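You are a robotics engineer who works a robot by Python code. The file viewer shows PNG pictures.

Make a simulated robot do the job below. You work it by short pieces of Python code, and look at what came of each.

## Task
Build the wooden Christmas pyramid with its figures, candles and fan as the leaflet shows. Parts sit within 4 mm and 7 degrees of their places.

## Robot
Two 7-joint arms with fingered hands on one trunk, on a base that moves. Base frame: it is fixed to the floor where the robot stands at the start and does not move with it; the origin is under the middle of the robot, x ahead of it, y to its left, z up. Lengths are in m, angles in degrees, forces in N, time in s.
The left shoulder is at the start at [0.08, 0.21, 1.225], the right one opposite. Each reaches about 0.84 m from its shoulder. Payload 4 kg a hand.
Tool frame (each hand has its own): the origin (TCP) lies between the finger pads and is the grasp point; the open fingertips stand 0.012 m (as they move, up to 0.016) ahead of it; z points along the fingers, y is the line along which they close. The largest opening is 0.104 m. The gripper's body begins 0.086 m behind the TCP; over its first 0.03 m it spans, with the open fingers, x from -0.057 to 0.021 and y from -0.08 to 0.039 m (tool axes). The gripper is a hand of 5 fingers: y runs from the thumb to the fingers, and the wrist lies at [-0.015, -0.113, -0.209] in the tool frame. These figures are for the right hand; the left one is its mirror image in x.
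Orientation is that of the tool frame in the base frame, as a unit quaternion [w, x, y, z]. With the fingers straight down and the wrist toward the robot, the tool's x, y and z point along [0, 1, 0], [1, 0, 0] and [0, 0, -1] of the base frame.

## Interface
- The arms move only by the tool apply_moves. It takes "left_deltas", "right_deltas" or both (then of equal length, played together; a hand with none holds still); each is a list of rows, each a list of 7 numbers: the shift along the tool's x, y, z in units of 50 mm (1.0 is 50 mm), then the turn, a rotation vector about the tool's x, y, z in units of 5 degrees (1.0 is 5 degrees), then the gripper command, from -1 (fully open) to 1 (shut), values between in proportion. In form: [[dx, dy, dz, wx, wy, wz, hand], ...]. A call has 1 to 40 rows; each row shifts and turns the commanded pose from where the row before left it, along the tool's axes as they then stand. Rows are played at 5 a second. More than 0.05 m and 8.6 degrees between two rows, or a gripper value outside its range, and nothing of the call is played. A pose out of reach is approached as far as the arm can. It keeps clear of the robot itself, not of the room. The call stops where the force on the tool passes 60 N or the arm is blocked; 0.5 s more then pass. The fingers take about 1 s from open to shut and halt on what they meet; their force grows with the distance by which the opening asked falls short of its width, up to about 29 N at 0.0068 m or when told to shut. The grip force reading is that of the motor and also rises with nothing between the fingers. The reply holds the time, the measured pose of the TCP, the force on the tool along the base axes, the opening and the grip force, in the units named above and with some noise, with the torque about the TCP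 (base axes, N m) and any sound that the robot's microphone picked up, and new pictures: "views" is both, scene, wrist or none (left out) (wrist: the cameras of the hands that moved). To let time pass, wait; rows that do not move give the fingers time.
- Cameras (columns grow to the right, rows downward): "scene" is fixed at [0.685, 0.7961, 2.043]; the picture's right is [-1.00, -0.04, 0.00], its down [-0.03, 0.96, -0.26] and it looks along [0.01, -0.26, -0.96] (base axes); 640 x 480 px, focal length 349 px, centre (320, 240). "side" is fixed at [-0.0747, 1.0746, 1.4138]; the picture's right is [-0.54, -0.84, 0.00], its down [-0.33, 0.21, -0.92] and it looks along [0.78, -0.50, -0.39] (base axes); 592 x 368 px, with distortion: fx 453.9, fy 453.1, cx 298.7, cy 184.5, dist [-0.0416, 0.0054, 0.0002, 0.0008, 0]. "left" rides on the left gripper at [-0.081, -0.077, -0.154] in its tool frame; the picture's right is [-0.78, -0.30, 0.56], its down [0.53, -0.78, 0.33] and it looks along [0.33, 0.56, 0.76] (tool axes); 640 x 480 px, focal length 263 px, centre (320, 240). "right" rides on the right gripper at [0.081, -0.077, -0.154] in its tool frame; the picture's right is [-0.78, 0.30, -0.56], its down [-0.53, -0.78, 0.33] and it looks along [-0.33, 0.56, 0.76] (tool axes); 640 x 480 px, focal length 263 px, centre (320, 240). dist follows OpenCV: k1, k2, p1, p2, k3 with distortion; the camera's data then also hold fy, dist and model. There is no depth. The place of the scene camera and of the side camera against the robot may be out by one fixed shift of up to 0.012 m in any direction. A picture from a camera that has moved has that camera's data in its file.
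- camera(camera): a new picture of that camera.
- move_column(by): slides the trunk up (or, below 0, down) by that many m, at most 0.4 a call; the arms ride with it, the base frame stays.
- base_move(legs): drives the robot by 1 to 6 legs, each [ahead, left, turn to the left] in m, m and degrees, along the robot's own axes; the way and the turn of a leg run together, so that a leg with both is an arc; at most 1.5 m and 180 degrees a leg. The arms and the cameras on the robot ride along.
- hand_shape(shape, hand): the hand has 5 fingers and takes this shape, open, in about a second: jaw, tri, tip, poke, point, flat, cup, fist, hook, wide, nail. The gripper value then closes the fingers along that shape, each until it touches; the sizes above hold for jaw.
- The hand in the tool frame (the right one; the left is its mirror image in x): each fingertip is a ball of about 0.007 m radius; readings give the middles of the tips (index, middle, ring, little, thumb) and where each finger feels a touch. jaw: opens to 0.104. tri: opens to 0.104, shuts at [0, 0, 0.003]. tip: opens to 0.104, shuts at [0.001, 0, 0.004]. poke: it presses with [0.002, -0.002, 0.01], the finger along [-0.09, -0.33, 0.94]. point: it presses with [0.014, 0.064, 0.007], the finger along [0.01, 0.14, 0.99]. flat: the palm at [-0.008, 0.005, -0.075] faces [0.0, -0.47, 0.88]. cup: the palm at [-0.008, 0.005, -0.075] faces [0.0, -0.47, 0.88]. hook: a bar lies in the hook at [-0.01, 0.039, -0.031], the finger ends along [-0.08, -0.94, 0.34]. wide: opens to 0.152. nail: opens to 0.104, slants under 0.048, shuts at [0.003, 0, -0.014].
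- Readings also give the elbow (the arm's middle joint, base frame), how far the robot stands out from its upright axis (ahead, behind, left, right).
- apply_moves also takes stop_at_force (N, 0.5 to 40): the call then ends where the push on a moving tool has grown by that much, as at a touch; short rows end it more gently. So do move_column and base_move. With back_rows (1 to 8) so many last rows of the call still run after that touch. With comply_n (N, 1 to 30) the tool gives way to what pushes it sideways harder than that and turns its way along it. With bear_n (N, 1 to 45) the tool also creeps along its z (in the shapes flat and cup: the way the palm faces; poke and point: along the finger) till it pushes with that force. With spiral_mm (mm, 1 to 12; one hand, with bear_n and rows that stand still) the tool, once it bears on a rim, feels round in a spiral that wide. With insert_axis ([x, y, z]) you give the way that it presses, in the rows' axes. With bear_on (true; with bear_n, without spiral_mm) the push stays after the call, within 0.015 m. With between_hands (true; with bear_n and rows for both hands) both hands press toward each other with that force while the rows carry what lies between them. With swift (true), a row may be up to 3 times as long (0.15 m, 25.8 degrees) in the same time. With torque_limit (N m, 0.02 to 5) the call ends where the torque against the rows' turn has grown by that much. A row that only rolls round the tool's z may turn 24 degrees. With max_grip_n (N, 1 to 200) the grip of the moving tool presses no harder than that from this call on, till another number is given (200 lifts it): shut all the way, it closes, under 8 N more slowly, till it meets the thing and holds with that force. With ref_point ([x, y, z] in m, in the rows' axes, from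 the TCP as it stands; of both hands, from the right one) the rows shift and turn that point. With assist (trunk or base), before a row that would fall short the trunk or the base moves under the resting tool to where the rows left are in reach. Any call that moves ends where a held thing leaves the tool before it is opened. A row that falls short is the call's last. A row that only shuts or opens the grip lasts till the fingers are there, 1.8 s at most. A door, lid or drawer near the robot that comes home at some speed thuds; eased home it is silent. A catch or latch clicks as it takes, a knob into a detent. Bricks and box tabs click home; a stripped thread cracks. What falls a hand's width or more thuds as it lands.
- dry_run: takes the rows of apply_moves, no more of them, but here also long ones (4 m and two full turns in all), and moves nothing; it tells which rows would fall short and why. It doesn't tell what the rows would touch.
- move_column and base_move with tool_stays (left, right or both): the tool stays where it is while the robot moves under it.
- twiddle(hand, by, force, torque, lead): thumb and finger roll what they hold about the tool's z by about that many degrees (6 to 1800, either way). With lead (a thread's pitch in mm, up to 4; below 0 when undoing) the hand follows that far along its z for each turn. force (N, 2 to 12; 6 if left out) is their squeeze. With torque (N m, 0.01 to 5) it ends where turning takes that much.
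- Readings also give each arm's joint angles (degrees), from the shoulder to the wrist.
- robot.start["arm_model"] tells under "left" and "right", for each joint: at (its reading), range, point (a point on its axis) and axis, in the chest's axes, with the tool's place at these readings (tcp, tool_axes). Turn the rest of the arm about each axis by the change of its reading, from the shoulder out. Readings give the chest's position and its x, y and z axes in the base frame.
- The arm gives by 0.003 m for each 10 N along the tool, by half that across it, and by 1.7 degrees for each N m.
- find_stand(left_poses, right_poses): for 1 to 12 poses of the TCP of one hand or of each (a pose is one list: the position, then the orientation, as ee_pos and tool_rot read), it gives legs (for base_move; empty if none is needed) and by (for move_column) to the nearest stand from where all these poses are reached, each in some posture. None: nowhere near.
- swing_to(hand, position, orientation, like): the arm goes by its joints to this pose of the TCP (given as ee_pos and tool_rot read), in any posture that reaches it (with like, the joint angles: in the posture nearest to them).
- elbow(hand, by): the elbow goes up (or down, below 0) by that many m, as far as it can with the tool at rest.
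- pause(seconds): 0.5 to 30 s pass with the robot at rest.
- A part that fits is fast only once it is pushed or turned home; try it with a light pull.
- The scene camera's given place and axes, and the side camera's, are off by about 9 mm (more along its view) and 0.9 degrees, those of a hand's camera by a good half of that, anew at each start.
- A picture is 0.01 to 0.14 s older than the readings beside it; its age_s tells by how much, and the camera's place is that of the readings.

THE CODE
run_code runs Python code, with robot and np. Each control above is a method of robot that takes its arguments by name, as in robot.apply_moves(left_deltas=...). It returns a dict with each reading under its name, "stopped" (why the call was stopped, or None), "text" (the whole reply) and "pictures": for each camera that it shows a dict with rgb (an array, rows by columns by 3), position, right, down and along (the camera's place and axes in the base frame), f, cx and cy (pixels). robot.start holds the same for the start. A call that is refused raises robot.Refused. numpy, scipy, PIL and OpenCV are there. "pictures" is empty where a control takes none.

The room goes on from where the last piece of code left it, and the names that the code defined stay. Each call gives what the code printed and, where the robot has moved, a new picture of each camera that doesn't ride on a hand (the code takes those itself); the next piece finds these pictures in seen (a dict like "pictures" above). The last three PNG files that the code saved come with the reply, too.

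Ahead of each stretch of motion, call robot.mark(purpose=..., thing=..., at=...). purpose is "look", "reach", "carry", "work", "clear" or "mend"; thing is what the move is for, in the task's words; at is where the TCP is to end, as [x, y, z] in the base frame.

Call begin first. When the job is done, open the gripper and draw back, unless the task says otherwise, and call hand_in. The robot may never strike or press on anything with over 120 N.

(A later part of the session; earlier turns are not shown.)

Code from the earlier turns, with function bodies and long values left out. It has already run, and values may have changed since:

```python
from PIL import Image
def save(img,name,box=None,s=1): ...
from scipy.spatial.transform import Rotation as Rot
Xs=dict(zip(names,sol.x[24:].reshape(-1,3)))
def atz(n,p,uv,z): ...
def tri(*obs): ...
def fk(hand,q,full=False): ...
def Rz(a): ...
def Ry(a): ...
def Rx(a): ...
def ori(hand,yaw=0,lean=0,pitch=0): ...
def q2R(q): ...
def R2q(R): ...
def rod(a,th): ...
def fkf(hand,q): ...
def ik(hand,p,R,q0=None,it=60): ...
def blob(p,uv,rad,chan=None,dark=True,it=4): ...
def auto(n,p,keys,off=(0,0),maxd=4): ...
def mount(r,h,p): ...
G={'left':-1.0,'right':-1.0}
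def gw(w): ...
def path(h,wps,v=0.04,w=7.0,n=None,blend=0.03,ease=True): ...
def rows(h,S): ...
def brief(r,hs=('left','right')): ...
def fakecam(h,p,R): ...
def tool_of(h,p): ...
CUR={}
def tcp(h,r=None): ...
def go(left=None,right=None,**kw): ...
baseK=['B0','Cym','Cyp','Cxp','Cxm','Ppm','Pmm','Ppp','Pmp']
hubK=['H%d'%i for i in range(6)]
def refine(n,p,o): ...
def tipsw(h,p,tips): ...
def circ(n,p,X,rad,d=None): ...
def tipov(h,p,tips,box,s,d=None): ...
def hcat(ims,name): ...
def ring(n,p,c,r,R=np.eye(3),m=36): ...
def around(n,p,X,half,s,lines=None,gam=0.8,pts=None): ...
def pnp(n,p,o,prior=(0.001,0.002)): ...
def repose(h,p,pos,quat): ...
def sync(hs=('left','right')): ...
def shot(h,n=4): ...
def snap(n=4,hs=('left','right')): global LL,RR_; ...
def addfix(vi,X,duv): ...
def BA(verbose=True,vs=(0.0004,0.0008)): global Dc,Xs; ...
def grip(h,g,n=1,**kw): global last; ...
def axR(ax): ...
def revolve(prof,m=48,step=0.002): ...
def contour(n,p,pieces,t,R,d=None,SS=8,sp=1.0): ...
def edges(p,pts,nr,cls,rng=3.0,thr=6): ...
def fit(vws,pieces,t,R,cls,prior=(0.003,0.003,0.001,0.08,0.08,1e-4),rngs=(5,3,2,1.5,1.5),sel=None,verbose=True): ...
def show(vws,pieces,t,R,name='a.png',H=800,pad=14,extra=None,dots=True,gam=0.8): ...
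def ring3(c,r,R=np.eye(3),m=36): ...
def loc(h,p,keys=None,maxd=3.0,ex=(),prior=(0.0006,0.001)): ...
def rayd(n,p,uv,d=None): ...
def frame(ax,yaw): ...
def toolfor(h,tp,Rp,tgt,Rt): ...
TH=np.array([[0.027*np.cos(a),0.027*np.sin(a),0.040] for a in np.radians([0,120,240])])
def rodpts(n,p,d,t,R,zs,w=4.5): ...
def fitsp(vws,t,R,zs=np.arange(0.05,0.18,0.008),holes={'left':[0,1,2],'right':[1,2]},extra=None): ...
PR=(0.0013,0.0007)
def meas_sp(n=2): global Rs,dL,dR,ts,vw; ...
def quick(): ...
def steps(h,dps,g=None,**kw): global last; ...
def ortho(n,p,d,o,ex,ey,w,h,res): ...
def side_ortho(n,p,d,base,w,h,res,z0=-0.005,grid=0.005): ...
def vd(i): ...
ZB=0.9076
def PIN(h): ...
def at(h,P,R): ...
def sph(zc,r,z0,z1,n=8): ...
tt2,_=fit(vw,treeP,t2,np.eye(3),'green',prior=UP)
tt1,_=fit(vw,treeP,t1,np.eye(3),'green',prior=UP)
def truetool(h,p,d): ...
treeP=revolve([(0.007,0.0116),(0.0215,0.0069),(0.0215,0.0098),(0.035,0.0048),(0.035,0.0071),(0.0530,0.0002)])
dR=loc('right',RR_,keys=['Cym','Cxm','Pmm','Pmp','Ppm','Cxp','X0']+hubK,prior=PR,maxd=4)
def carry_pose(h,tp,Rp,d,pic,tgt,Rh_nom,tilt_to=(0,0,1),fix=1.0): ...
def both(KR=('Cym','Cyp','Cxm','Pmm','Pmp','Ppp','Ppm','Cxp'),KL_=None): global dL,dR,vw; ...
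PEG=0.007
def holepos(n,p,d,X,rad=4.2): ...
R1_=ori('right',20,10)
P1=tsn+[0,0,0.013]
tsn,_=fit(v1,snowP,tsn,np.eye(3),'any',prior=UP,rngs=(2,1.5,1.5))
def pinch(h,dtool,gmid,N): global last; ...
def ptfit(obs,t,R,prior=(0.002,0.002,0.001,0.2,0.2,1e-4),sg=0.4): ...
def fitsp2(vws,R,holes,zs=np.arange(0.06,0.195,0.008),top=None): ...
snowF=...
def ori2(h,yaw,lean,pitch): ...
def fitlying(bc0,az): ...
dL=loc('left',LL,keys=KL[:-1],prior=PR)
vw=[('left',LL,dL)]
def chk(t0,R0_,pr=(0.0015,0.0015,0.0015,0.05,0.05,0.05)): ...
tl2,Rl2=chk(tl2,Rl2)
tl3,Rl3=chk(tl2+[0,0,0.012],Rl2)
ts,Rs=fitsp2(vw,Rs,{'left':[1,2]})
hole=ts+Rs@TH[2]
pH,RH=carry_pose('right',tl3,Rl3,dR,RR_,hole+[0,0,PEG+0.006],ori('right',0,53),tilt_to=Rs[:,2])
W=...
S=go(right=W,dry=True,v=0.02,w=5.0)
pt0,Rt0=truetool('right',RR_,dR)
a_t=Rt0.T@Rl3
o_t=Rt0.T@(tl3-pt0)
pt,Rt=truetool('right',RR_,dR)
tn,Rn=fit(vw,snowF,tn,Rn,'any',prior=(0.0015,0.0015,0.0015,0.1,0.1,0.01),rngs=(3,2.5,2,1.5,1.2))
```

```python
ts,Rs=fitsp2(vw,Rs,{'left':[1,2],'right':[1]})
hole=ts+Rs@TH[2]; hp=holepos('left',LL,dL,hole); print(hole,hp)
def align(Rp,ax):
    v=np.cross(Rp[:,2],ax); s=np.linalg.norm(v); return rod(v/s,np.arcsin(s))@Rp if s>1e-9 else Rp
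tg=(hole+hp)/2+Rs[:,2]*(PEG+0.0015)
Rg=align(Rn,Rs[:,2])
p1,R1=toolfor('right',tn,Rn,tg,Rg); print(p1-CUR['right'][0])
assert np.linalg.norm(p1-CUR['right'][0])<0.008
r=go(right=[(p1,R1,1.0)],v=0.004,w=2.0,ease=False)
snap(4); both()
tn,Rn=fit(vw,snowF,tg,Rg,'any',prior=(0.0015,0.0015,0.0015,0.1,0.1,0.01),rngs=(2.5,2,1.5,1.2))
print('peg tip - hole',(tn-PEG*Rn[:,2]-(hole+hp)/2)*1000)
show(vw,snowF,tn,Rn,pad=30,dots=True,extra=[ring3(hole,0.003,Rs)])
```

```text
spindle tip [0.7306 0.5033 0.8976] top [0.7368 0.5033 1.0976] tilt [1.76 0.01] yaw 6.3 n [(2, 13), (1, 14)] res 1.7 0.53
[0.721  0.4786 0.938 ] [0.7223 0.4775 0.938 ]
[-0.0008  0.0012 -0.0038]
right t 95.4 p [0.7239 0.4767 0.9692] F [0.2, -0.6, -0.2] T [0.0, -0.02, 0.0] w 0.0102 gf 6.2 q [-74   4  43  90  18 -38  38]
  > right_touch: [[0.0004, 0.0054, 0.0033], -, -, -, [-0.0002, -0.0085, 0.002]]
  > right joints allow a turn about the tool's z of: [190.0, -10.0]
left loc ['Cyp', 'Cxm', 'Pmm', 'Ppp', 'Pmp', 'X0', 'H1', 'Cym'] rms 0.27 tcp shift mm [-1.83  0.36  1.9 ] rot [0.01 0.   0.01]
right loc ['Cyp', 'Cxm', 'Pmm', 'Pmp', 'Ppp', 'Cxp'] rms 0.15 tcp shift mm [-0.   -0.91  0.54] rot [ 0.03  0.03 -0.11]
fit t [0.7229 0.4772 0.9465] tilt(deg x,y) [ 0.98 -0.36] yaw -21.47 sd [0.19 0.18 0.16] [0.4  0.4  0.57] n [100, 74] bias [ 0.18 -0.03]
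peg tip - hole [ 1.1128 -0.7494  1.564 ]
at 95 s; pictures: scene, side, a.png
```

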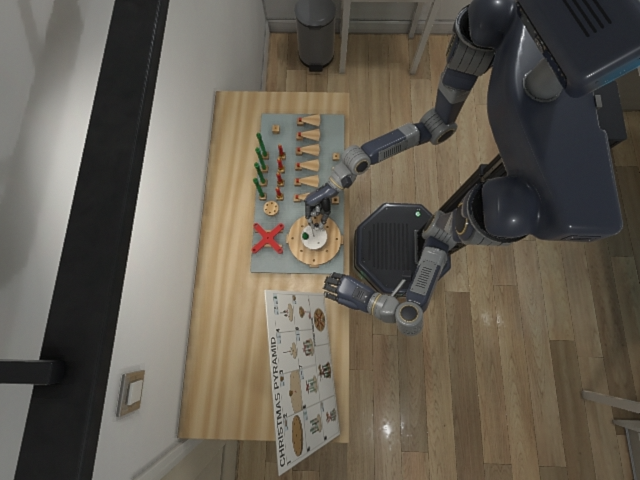

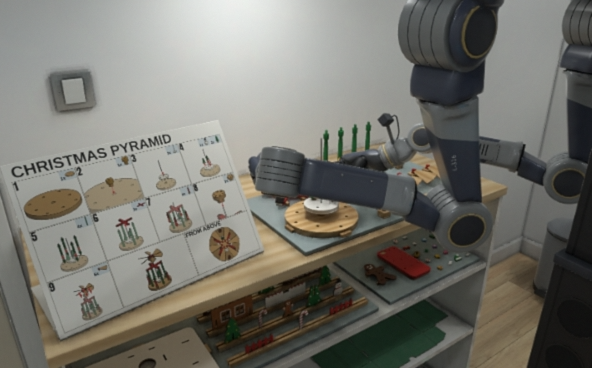

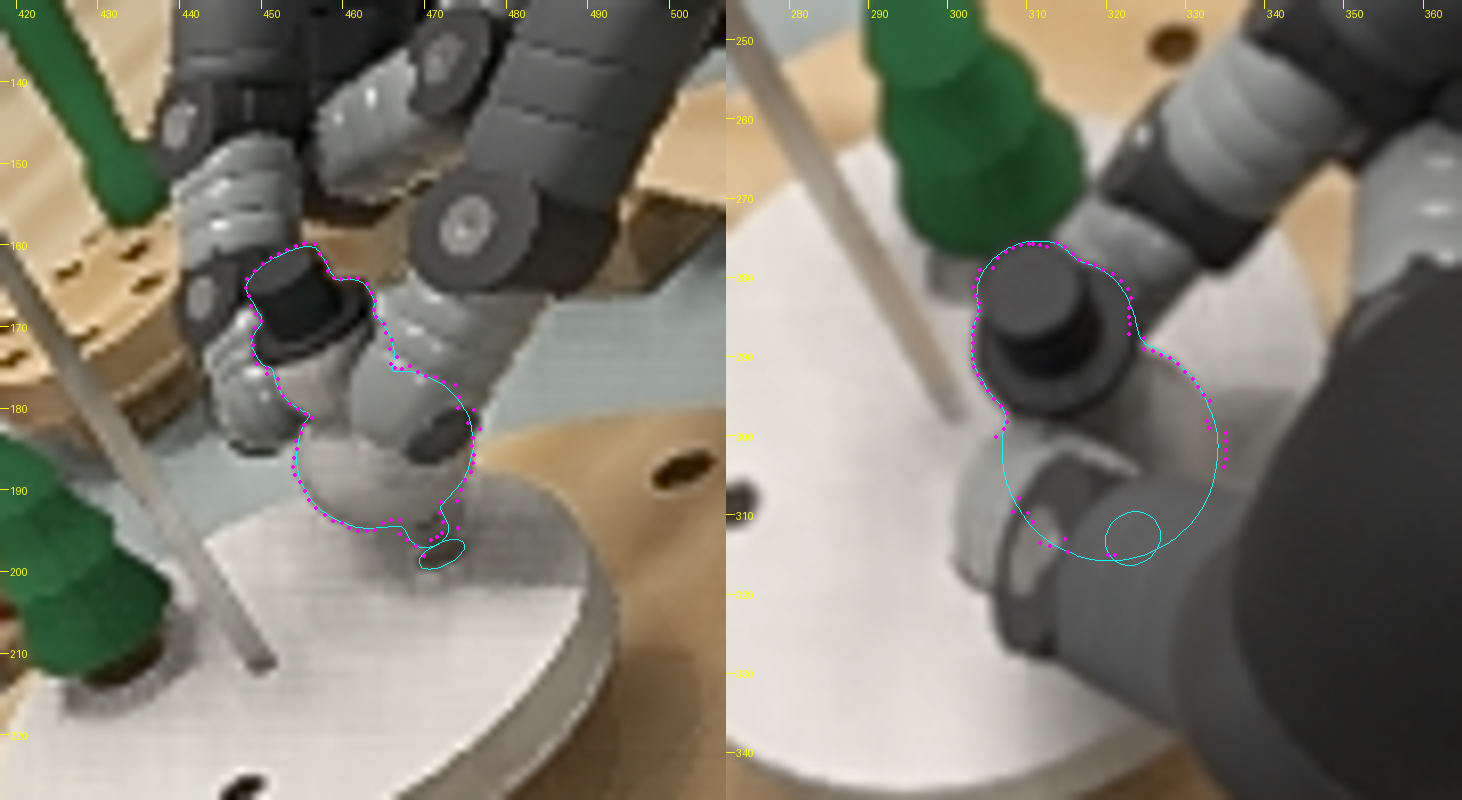

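```python
hole=np.array([0.7210,0.4785,0.9378])
e=hole-(tn-PEG*Rn[:,2]); print(e*1000)
r=steps('right',[[e[0],e[1],-0.0002]])
snap(5); both()
tn,Rn=fit(vw,snowF,tn+[e[0],e[1],0],Rn,'any',prior=(0.0015,0.0015,0.0015,0.1,0.1,0.01),rngs=(2.5,2,1.5,1.2))
print('peg tip - hole',(tn-PEG*Rn[:,2]-hole)*1000)
show(vw,snowF,tn,Rn,pad=30,dots=True,extra=[ring3(hole,0.003,Rs)])
```

```text
[-1.8006  1.2206 -1.7307]
right t 95.9 p [0.7219 0.479  0.9694] F [-0.3, 0.2, -0.8] T [0.03, -0.01, 0.02] w 0.0102 gf 5.8 q [-74   4  43  91  18 -38  39]
  > right_touch: [[0.0003, 0.0055, 0.0027], -, -, -, [-0.0002, -0.0081, 0.002]]
  > right joints allow a turn about the tool's z of: [190.0, -10.0]
left loc ['Cyp', 'Cxm', 'Pmm', 'Ppp', 'Pmp', 'X0', 'H1', 'Cym'] rms 0.29 tcp shift mm [-1.82  0.33  1.94] rot [0.01 0.   0.01]
right loc ['Cyp', 'Cxm', 'Pmm', 'Pmp', 'Cxp'] rms 0.15 tcp shift mm [-0.13 -1.87 -0.03] rot [ 0.01  0.01 -0.05]
fit t [0.7205 0.478  0.9462] tilt(deg x,y) [1.36 0.4 ] yaw -21.50 sd [0.19 0.18 0.16] [0.38 0.4  0.57] n [100, 79] bias [ 0.18 -0.  ]
peg tip - hole [-0.6302 -0.5272  1.3711]
at 96 s; pictures: scene, side, a.png
```

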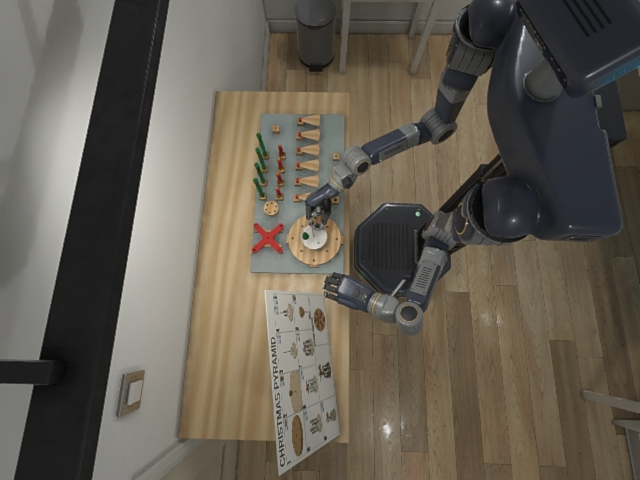

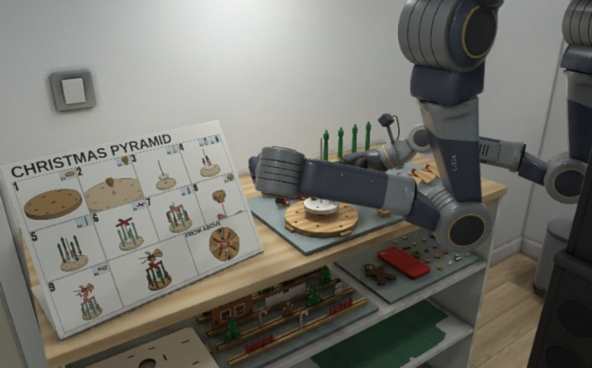

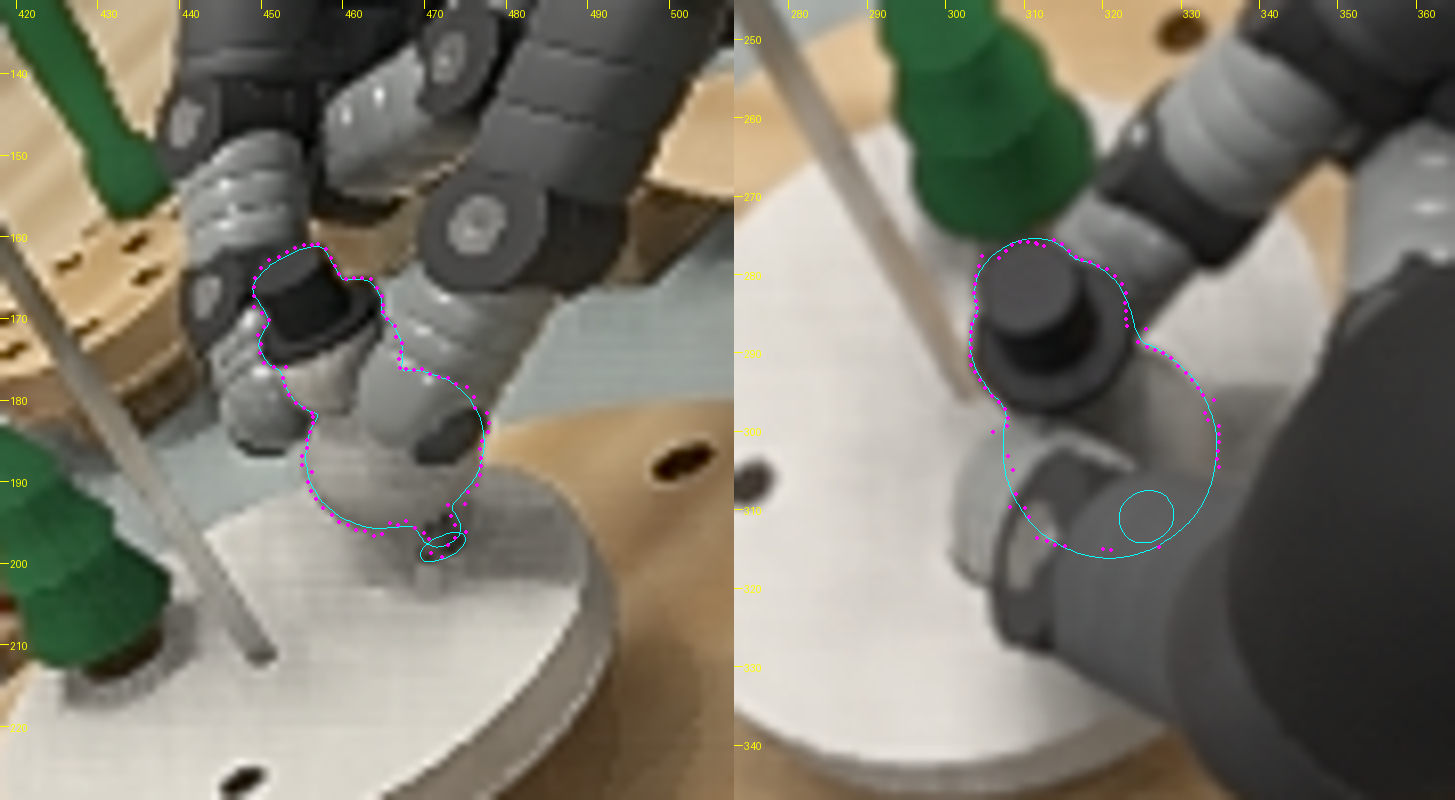

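```python
z0=CUR['right'][0][2]
r=steps('right',[[0.0005,0.0005,-0.0004]]+[[-0.00003,0,-0.001]]*9,stop_at_force=3)
print(r['stopped'], (CUR['right'][0][2]-z0)*1000)
snap(4); both()
tn,Rn=fit(vw,snowF,tn+[0.0003,0.0005,CUR['right'][0][2]-z0],Rn,'any',prior=(0.0015,0.0015,0.0015,0.1,0.1,0.01),rngs=(2.5,2,1.5,1.2))
ts,Rs=fitsp2(vw,Rs,{'left':[1],'right':[1]}); hole2=ts+Rs@TH[2]
print('shoulder - hole',(tn-hole2)*1000)
show(vw,snowF,tn,Rn,pad=30,dots=True,extra=[ring3(hole2,0.003,Rs)])
```

```text
right t 98.3 p [0.7216 0.478  0.9607] F [-0.3, -0.7, 0.8] T [0.02, 0.01, -0.01] w 0.0102 gf 6.2 q [-74   4  43  89  19 -36  38]
  > right_touch: [[0.0, 0.0066, 0.0022], -, -, -, [0.0002, -0.0074, 0.0015]]
  > right joints allow a turn about the tool's z of: [190.0, -10.0]
None -8.700000000000042
left loc ['Cyp', 'Cxm', 'Pmm', 'Ppp', 'Pmp', 'X0', 'H2', 'Cym'] rms 0.22 tcp shift mm [-1.69  0.34  1.89] rot [ 0.01  0.01 -0.04]
right loc ['Cyp', 'Cxm', 'Pmm', 'Pmp', 'Cxp'] rms 0.14 tcp shift mm [ 0.81 -0.9  -0.36] rot [ 0.01  0.02 -0.07]
fit t [0.7212 0.4782 0.9372] tilt(deg x,y) [ 1.17 -0.05] yaw -21.49 sd [0.19 0.16 0.17] [0.37 0.39 0.57] n [98, 73] bias [0.06 0.12]
spindle tip [0.7306 0.5033 0.8974] top [0.7351 0.5001 1.0974] tilt [ 1.3  -0.93] yaw 6.2 n [(1, 14), (1, 14)] res 3.6 0.72
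shoulder - hole [ 0.6185  0.2632 -0.1111]
at 98 s; pictures: scene, side, a.png
```

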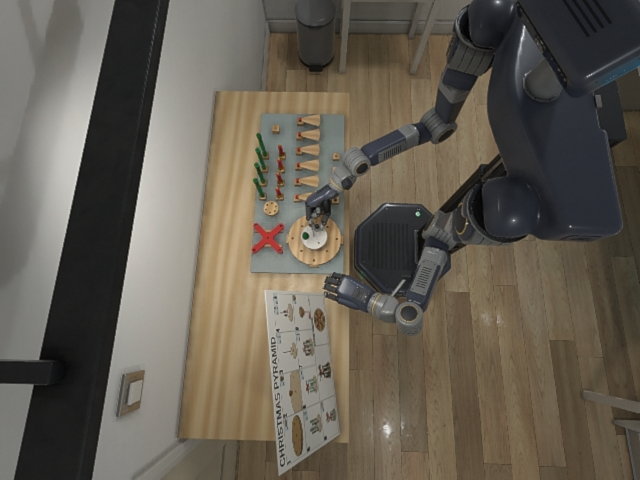

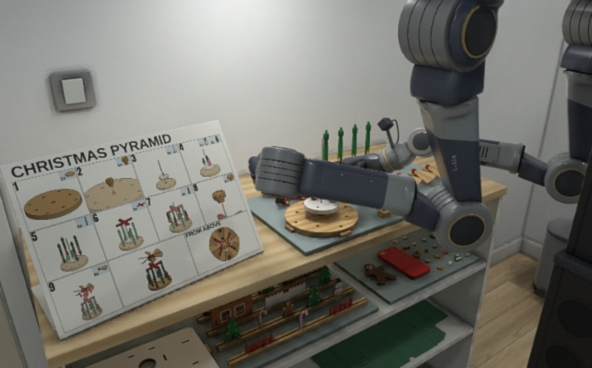

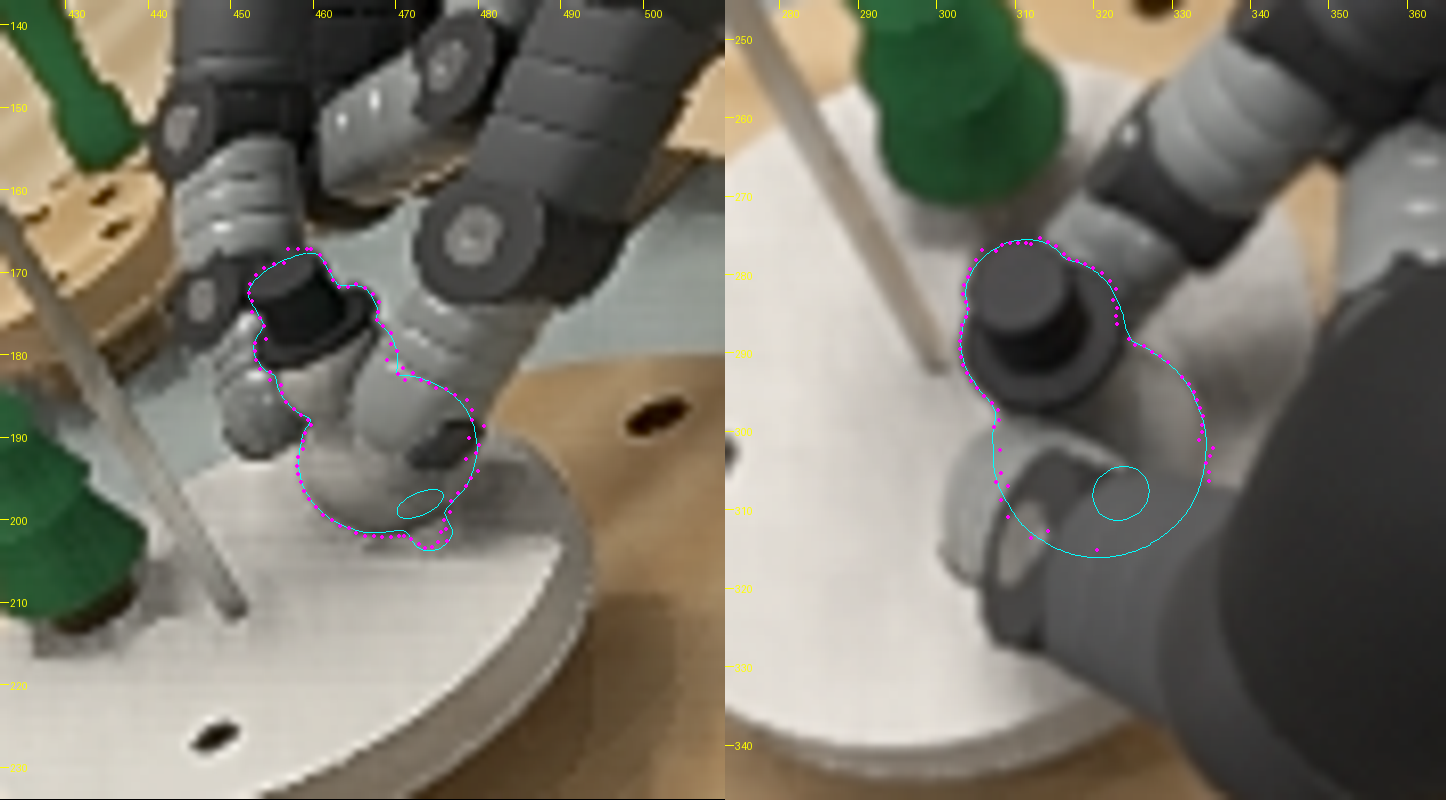

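```python
def prof_of(P): 
    return [(round(float(p[0,2])*1000,1),round(float(np.hypot(*p[0,:2]))*1000,1)) for p in P]
print(prof_of(treeP))
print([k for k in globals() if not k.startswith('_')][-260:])
```

```text
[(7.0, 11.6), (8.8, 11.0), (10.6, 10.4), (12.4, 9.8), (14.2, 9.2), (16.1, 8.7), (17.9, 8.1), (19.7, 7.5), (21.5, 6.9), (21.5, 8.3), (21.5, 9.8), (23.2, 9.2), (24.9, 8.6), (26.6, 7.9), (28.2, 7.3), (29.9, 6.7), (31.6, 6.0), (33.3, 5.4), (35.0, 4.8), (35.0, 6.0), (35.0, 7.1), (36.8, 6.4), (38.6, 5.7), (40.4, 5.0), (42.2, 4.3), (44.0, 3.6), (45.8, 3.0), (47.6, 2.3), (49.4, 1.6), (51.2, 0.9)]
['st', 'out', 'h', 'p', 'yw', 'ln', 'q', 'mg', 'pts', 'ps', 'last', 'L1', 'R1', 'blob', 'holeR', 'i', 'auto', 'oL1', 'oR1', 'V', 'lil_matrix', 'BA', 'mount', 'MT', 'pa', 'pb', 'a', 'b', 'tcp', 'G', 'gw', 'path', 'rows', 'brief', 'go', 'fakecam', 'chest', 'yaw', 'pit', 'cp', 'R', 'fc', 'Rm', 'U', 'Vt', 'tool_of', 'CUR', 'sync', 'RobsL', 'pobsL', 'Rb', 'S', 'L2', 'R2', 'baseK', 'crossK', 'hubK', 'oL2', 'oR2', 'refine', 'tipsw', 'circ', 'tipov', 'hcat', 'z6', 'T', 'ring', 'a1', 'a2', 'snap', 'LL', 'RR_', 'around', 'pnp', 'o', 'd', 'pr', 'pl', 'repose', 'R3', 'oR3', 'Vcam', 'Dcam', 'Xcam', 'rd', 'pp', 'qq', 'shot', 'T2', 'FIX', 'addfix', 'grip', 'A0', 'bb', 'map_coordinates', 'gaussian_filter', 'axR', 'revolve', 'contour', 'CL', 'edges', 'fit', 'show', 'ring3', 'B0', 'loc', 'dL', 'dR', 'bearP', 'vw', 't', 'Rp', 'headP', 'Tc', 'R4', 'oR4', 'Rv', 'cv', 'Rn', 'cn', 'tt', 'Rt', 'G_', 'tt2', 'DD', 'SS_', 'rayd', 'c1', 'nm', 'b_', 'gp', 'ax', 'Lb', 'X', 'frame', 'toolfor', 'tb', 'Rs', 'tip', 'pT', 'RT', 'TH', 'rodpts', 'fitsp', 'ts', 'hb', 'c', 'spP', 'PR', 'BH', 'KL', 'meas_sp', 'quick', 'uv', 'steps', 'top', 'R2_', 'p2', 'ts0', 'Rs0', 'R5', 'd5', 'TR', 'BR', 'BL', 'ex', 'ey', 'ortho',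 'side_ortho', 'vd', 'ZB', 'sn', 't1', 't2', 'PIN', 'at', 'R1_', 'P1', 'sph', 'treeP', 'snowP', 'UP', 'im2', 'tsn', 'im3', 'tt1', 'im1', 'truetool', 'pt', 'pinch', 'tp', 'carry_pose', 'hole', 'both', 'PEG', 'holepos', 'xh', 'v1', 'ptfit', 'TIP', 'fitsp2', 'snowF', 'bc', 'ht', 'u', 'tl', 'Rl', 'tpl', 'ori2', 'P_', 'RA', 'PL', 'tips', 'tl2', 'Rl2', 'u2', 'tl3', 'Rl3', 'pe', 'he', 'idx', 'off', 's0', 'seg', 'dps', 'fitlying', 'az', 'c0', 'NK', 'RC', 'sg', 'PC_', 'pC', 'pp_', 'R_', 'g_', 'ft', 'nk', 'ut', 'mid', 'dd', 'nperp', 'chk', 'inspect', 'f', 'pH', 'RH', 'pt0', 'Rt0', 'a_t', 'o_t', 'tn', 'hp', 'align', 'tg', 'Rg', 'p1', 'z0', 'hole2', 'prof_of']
at 98 s; pictures: none, as the robot has not moved
```

```python
print(P1,tt1,tt2,R1_)
for k in Xs: print(k,Xs[k].round(4),end='; ')
ims=[]
for v_ in [('right',RR_,dR),vd(9),vd(6)]:
    for k in ['post4','post3']:
        b=np.r_[Xs[k][:2],ZB]
        try: ims.append(side_ortho(*v_,b,0.036,0.16,0.00017,z0=-0.01))
        except Exception as e: print(e)
hcat(ims,'a.png')
ims=[]
for v_ in [('right',RR_,dR),vd(9),vd(6)]:
    for k in ['cand4','cand3']:
        b=np.r_[Xs[k][:2],ZB]
        try: ims.append(side_ortho(*v_,b,0.034,0.10,0.00012,z0=-0.015))
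        except Exception as e: print(e)
hcat(ims,'b.png')
```

```text
[0.6668 0.2512 0.9206] [0.6682 0.1963 0.9076] [0.666  0.3065 0.9076] [[-0.3368  0.9397 -0.0594]
 [ 0.9254  0.342   0.1632]
 [ 0.1736  0.     -0.9848]]
B0 [0.7303 0.5029 0.9075]; Cxm [0.6564 0.5016 0.9075]; Cxp [0.8044 0.5043 0.9075]; Cym [0.7316 0.4288 0.9075]; Cyp [0.7292 0.5771 0.9075]; H0 [0.8804 0.3879 0.9213]; H1 [0.896  0.3946 0.9215]; H2 [0.8983 0.4114 0.9215]; H3 [0.8851 0.422  0.9215]; H4 [0.8691 0.4155 0.9215]; H5 [0.8668 0.3986 0.9214]; Mmm [0.642  0.0178 0.8903]; Mmp [0.6298 0.615  0.8903]; Mpm [0.9503 0.0225 0.8903]; Pmm [0.6886 0.4597 0.9076]; Pmp [0.6871 0.5446 0.9075]; Ppm [0.7738 0.4613 0.9074]; Ppp [0.772  0.5462 0.9075]; Sbot [0.8903 0.0957 0.9341]; Stop [0.8898 0.096  1.0937]; Tab_mm [ 0.6232 -0.0849  0.8784]; Txp [0.9171 0.0961 0.9341]; Tym [0.8771 0.0722 0.9339]; Typ [0.8762 0.119  0.9339]; X0 [0.8876 0.5069 0.9092]; Xmm [0.8463 0.4637 0.9092]; Xmp [0.8445 0.5479 0.9092]; Xpm [0.9305 0.4631 0.9091]; Xpp [0.9292 0.55   0.9091]; b1hi [0.7335 0.0384 0.9223]; b1lo [0.7336 0.0773 0.9033]; b2hi [0.7323 0.0987 0.9223]; b2lo [0.732  0.1375 0.9033]; b3hi [0.7308 0.1587 0.9224]; b3lo [0.7312 0.1972 0.9034]; b4hi [0.7299 0.2189 0.9224]; b4lo [0.7296 0.2568 0.9035]; b5hi [0.7287 0.2786 0.9223]; b5lo [0.7287 0.317  0.9033]; b6hi [0.7274 0.3386 0.9222]; b6lo [0.7271 0.3768 0.9034]; bear [0.665  0.3614 0.9171]; cand1 [0.8598 0.1997 0.986 ]; cand2 [0.8596 0.2516 0.9861]; cand4 [0.8589 0.3541 0.986 ]; hat [0.6665 0.2523 0.9488]; post1 [0.921  0.1994 1.0482]; post2 [0.9192 0.2521 1.0481]; post3 [0.9186 0.3039 1.0481]; post4 [0.9173 0.3559 1.0481]; tree1 [0.6673 0.1966 0.9611]; tree2 [0.6655 0.3067 0.9611]; Mpp [0.9395 0.6189 0.8904]; cand3 [0.8592 0.3028 0.9863]; k1 [0.8032 0.0596 0.92  ]; k2 [0.8019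 0.1192 0.92  ]; k3 [0.8008 0.1792 0.9199]; k4 [0.7996 0.2393 0.92  ]; k5 [0.798  0.2992 0.92  ]; k6 [0.7971 0.3594 0.92  ];
at 98 s; pictures: a.png, b.png
```

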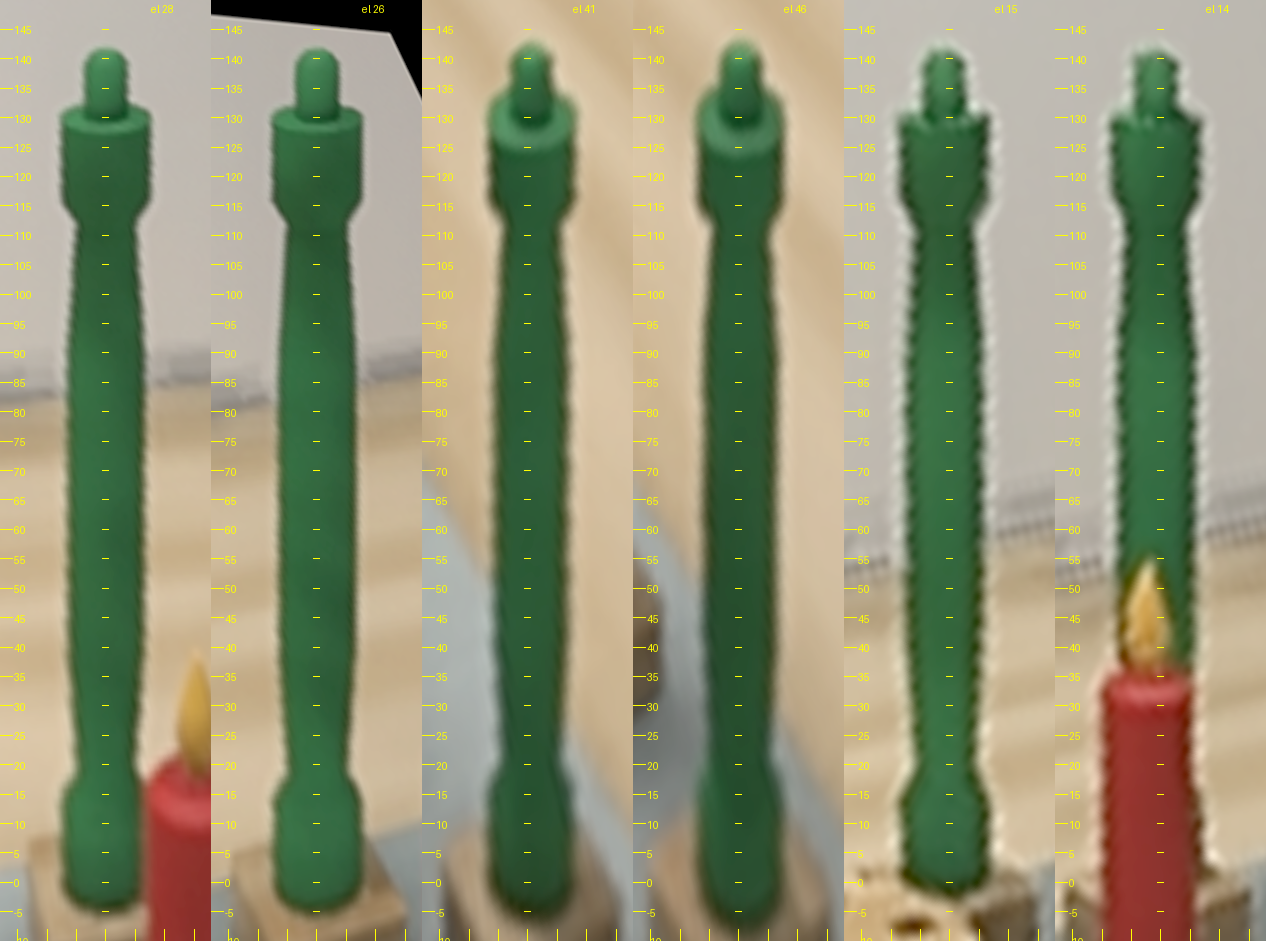

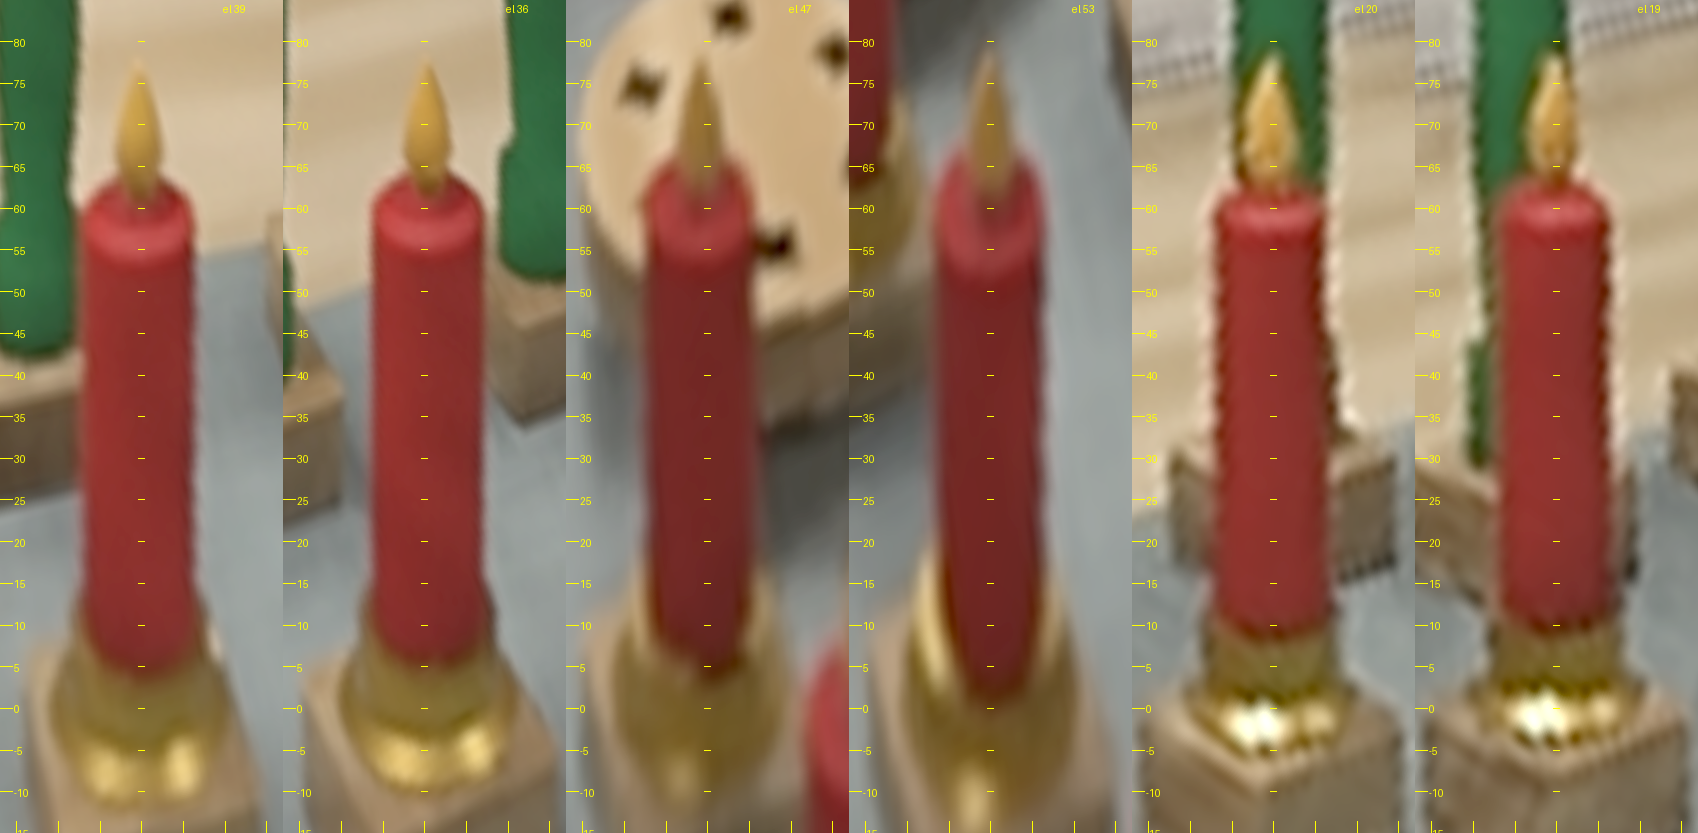

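```python
postP=revolve([(0,0.0075),(0.014,0.0075),(0.019,0.0053),(0.045,0.0064),(0.085,0.0065),(0.111,0.0052),(0.116,0.0075),(0.130,0.0075),(0.130,0.0036),(0.1385,0.0036),(0.1407,0.0022)],step=0.004)
candR=revolve([(0.012,0.0067),(0.060,0.0067),(0.062,0.0045)],step=0.004)
print(tsn,tt1)
Xs['Hsn']=np.r_[tsn[:2],ZB]; Xs['Ht1']=np.r_[tt1[:2],ZB]
pR,RRc=CUR['right']
RwR=ori('right',35,50); pwR=np.array([0.79,0.21,1.02])
back=-RRc[:,2]
WR=[(pR+back*0.05+[0,0,0.005],RRc,gw(0.026)),(np.array([0.745,0.36,1.025]),ori('right',12,52),gw(0.026)),(pwR,RwR,gw(0.026))]
Rt2=ori('left',-15,10); P2=tt2+[0,0,0.0175]; pT2=at('left',P2,Rt2)
WL=[(np.array([0.625,0.56,1.03]),ori('left',-22,3,-18),gw(0.03)),(np.array([0.63,0.42,1.02]),ori('left',-18,8,-5),gw(0.03)),(pT2+[0,0.004,0.06],Rt2,gw(0.03)),(pT2+[0,0,0.035],Rt2,gw(0.03))]
S=go(right=WR,dry=True); S=go(left=WL,right=WR,dry=True)
```

```text
[0.6669 0.2512 0.9076] [0.6682 0.1963 0.9076]
9 rows; every row is in reach
right fingertips at the last pose, as now bent (base frame): [[0.798, 0.22, 1.018], [0.818, 0.169, 1.051], [0.825, 0.154, 1.043], [0.831, 0.144, 1.037], [0.78, 0.206, 1.018]]
11 rows; every row is in reach
left fingertips at the last pose, as now bent (base frame): [[0.681, 0.298, 0.96], [0.684, 0.314, 0.957], [0.69, 0.33, 0.958], [0.696, 0.346, 0.967], [0.647, 0.313, 0.96]]
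right fingertips at the last pose, as now bent (base frame): [[0.798, 0.22, 1.018], [0.818, 0.169, 1.051], [0.825, 0.154, 1.043], [0.831, 0.144, 1.037], [0.78, 0.206, 1.018]]
at 98 s; pictures: scene, side
```

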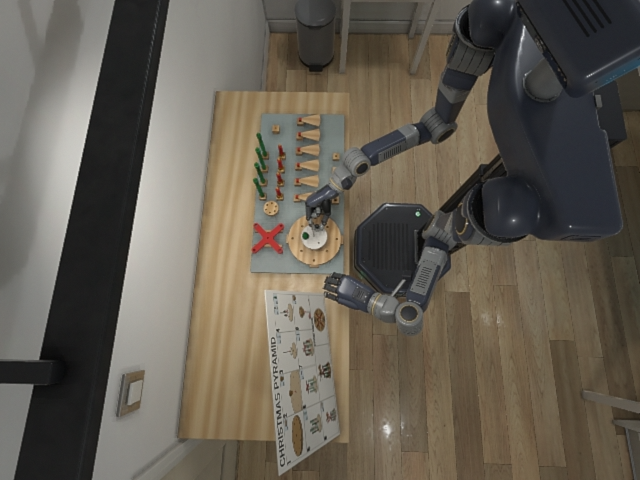

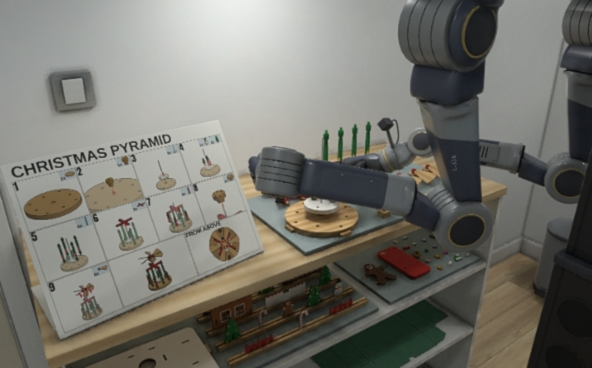

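```python
robot.mark(purpose='clear',thing='snowman',at=list(map(float,pwR)))
r=grip('right',gw(0.026))
assert r['right_gripper_width']>0.02 if 'right_gripper_width' in r else True
r=go(right=WR,v=0.035)
snap(4); both()
ts,Rs=fitsp2(vw,Rs,{'left':[1]}); 
tn,Rn=fit([vw[0]],snowF,ts+Rs@TH[2],Rn,'any',prior=(0.0005,0.0005,0.0015,0.1,0.1,0.01),rngs=(2.5,2,1.5,1.2))
print('shoulder - hole',(tn-ts-Rs@TH[2])*1000)
show(vw,snowF,tn,Rn,pad=30,dots=False,extra=[ring3(ts+Rs@TH[1],0.003,Rs)])
hcat([Image.fromarray(LL['rgb']),Image.fromarray(RR_['rgb'])],'b.png')
```

```text
right t 99.8 p [0.7216 0.4779 0.9604] F [-0.4, -1.0, 0.4] T [-0.02, 0.01, 0.01] w 0.0282 gf 0.0 q [-74   4  43  89  19 -36  38]
  > left_mean force: [0.17, 0.02, 0.06]
  > right_mean force: [-0.16, 0.1, 0.25]
  > right joints allow a turn about the tool's z of: [190.0, -10.0]
  tips [[0.0008, 0.0196, 0.0041], [-0.0002, -0.0208, 0.0032]]
right t 102.5 p [0.7904 0.2107 1.0188] F [0.3, 1.3, -0.3] T [-0.01, 0.02, 0.02] w 0.0283 gf 0.0 q [  -5   41   46   60   29 -110  -39]
  > right joints allow a turn about the tool's z of: [140.0, -50.0]
left loc ['Cyp', 'Cxm', 'Pmm', 'Ppp', 'Pmp', 'X0', 'H2', 'H3'] rms 0.26 tcp shift mm [-2.01 -0.42  0.38] rot [0.01 0.   0.  ]
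right loc ['Cym', 'Cxm', 'Pmm', 'Ppm', 'Cxp'] rms 0.16 tcp shift mm [ 0.43 -0.12  1.33] rot [ 0.01  0.01 -0.02]
spindle tip [0.7309 0.5033 0.8974] top [0.7345 0.5005 1.0973] tilt [ 1.04 -0.82] yaw 6.7 n [(1, 14), (0, 6)] res 1.7 0.56
fit t [0.721  0.4782 0.9363] tilt(deg x,y) [ 4.28 -2.9 ] yaw -21.41 sd [0.4  0.32 0.41] [0.98 1.28 0.57] n [100] bias [0.22]
shoulder - hole [ 0.0979  0.2541 -0.8894]
at 103 s; pictures: scene, side, a.png, b.png
```

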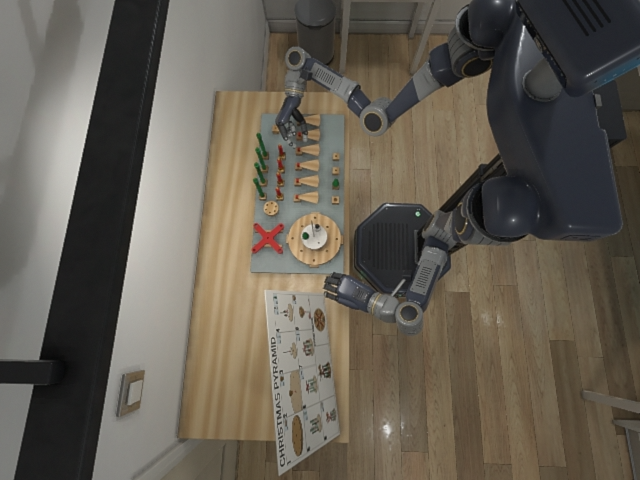

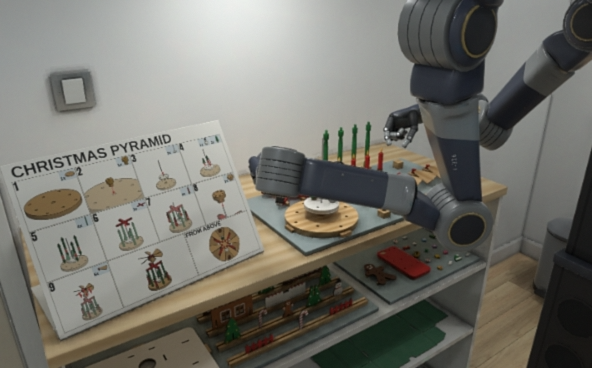

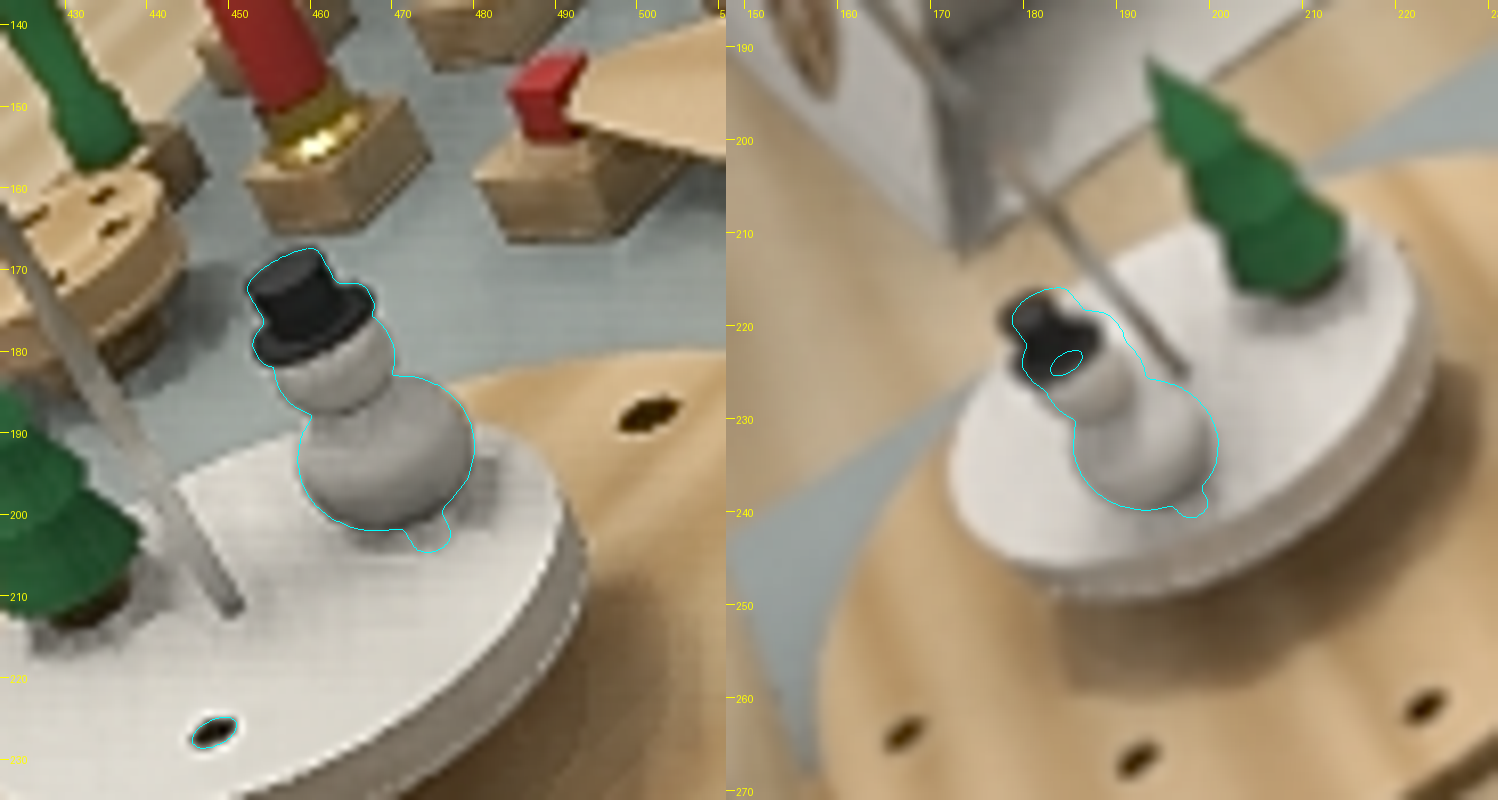

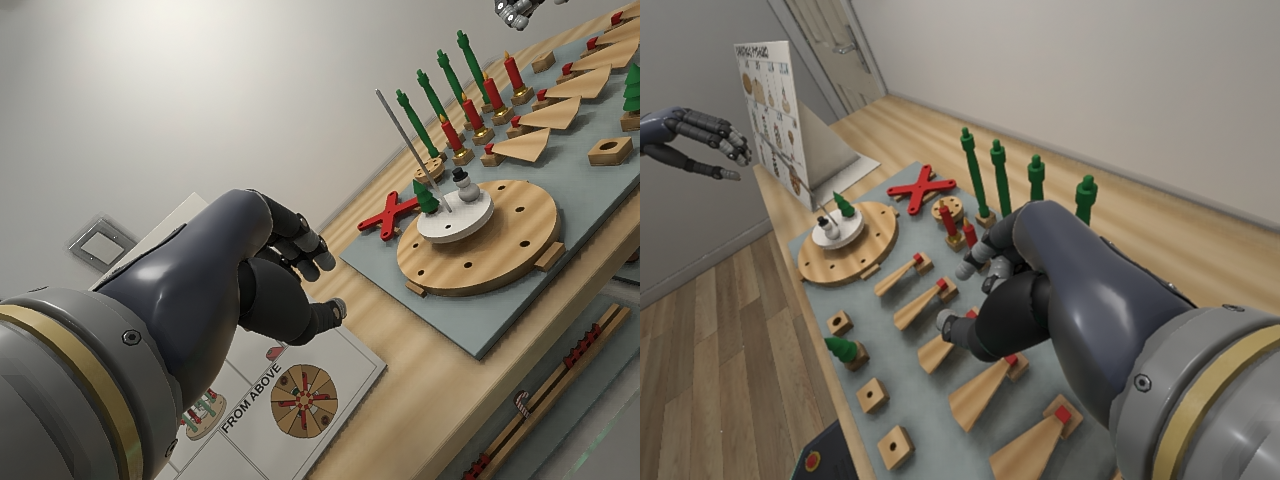

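```python
tn,Rn=fit(vw,snowF,tn,Rn,'any',prior=(0.001,0.001,0.0015,0.1,0.1,0.01),rngs=(2,1.5,1.2))
holeT=ts+Rs@TH[1]; print(holeT,holepos('left',LL,dL,holeT))
robot.mark(purpose='reach',thing='second tree',at=list(map(float,pT2)))
last=robot.hand_shape(shape='tip',hand='left'); G['left']=-1.0; sync()
WL=[(np.array([0.62,0.58,1.03]),ori('left',-22,3,-20),gw(0.04)),(np.array([0.625,0.42,1.02]),ori('left',-18,8,-5),gw(0.03)),(pT2+[0,0.004,0.075],Rt2,gw(0.03)),(pT2+[0,0,0.04],Rt2,gw(0.03))]
r=go(left=WL,v=0.035)
snap(4)
dR=loc('right',RR_,keys=baseK+hubK+['Hsn','Ht1'],prior=PR); dL=loc('left',LL,keys=baseK+hubK+['Hsn','Ht1'],prior=PR,maxd=4)
hcat([Image.fromarray(LL['rgb']),Image.fromarray(RR_['rgb'])],'b.png')
```

```text
fit t [0.7209 0.4784 0.9367] tilt(deg x,y) [ 1.9  -1.41] yaw -21.45 sd [0.25 0.24 0.16] [0.63 0.67 0.57] n [98, 66] bias [0.17 0.02]
[0.7155 0.5244 0.938 ] [0.7156 0.5243 0.938 ]
left t 107.3 p [0.6654 0.3093 0.9665] F [-0.3, -0.9, 1.0] T [0.01, -0.01, -0.02] w 0.0292 gf 0.0 q [ 72 -54 -70 106 -24 -54 -29]
  > left joints allow a turn about the tool's z of: [70.0, 0.0]
Traceback (most recent call last):
  File "code90", line 8, in <module>
    dR=loc('right',RR_,keys=baseK+hubK+['Hsn','Ht1'],prior=PR); dL=loc('left',LL,keys=baseK+hubK+['Hsn','Ht1'],prior=PR,maxd=4)
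  File "code27", line 3, in loc
    o=auto(h,p,[k for k in (keys or baseK) if k not in ex],maxd=maxd)
  File "code9", line 25, in auto
    uv=proj(n,p,Xs[k])+off; rp=holeR[k]*p['f']/q[2]*np.linalg.norm(q)/q[2]+1.3
                               ~~~~~^^^
KeyError: 'Hsn'
at 107 s; pictures: scene, side
```

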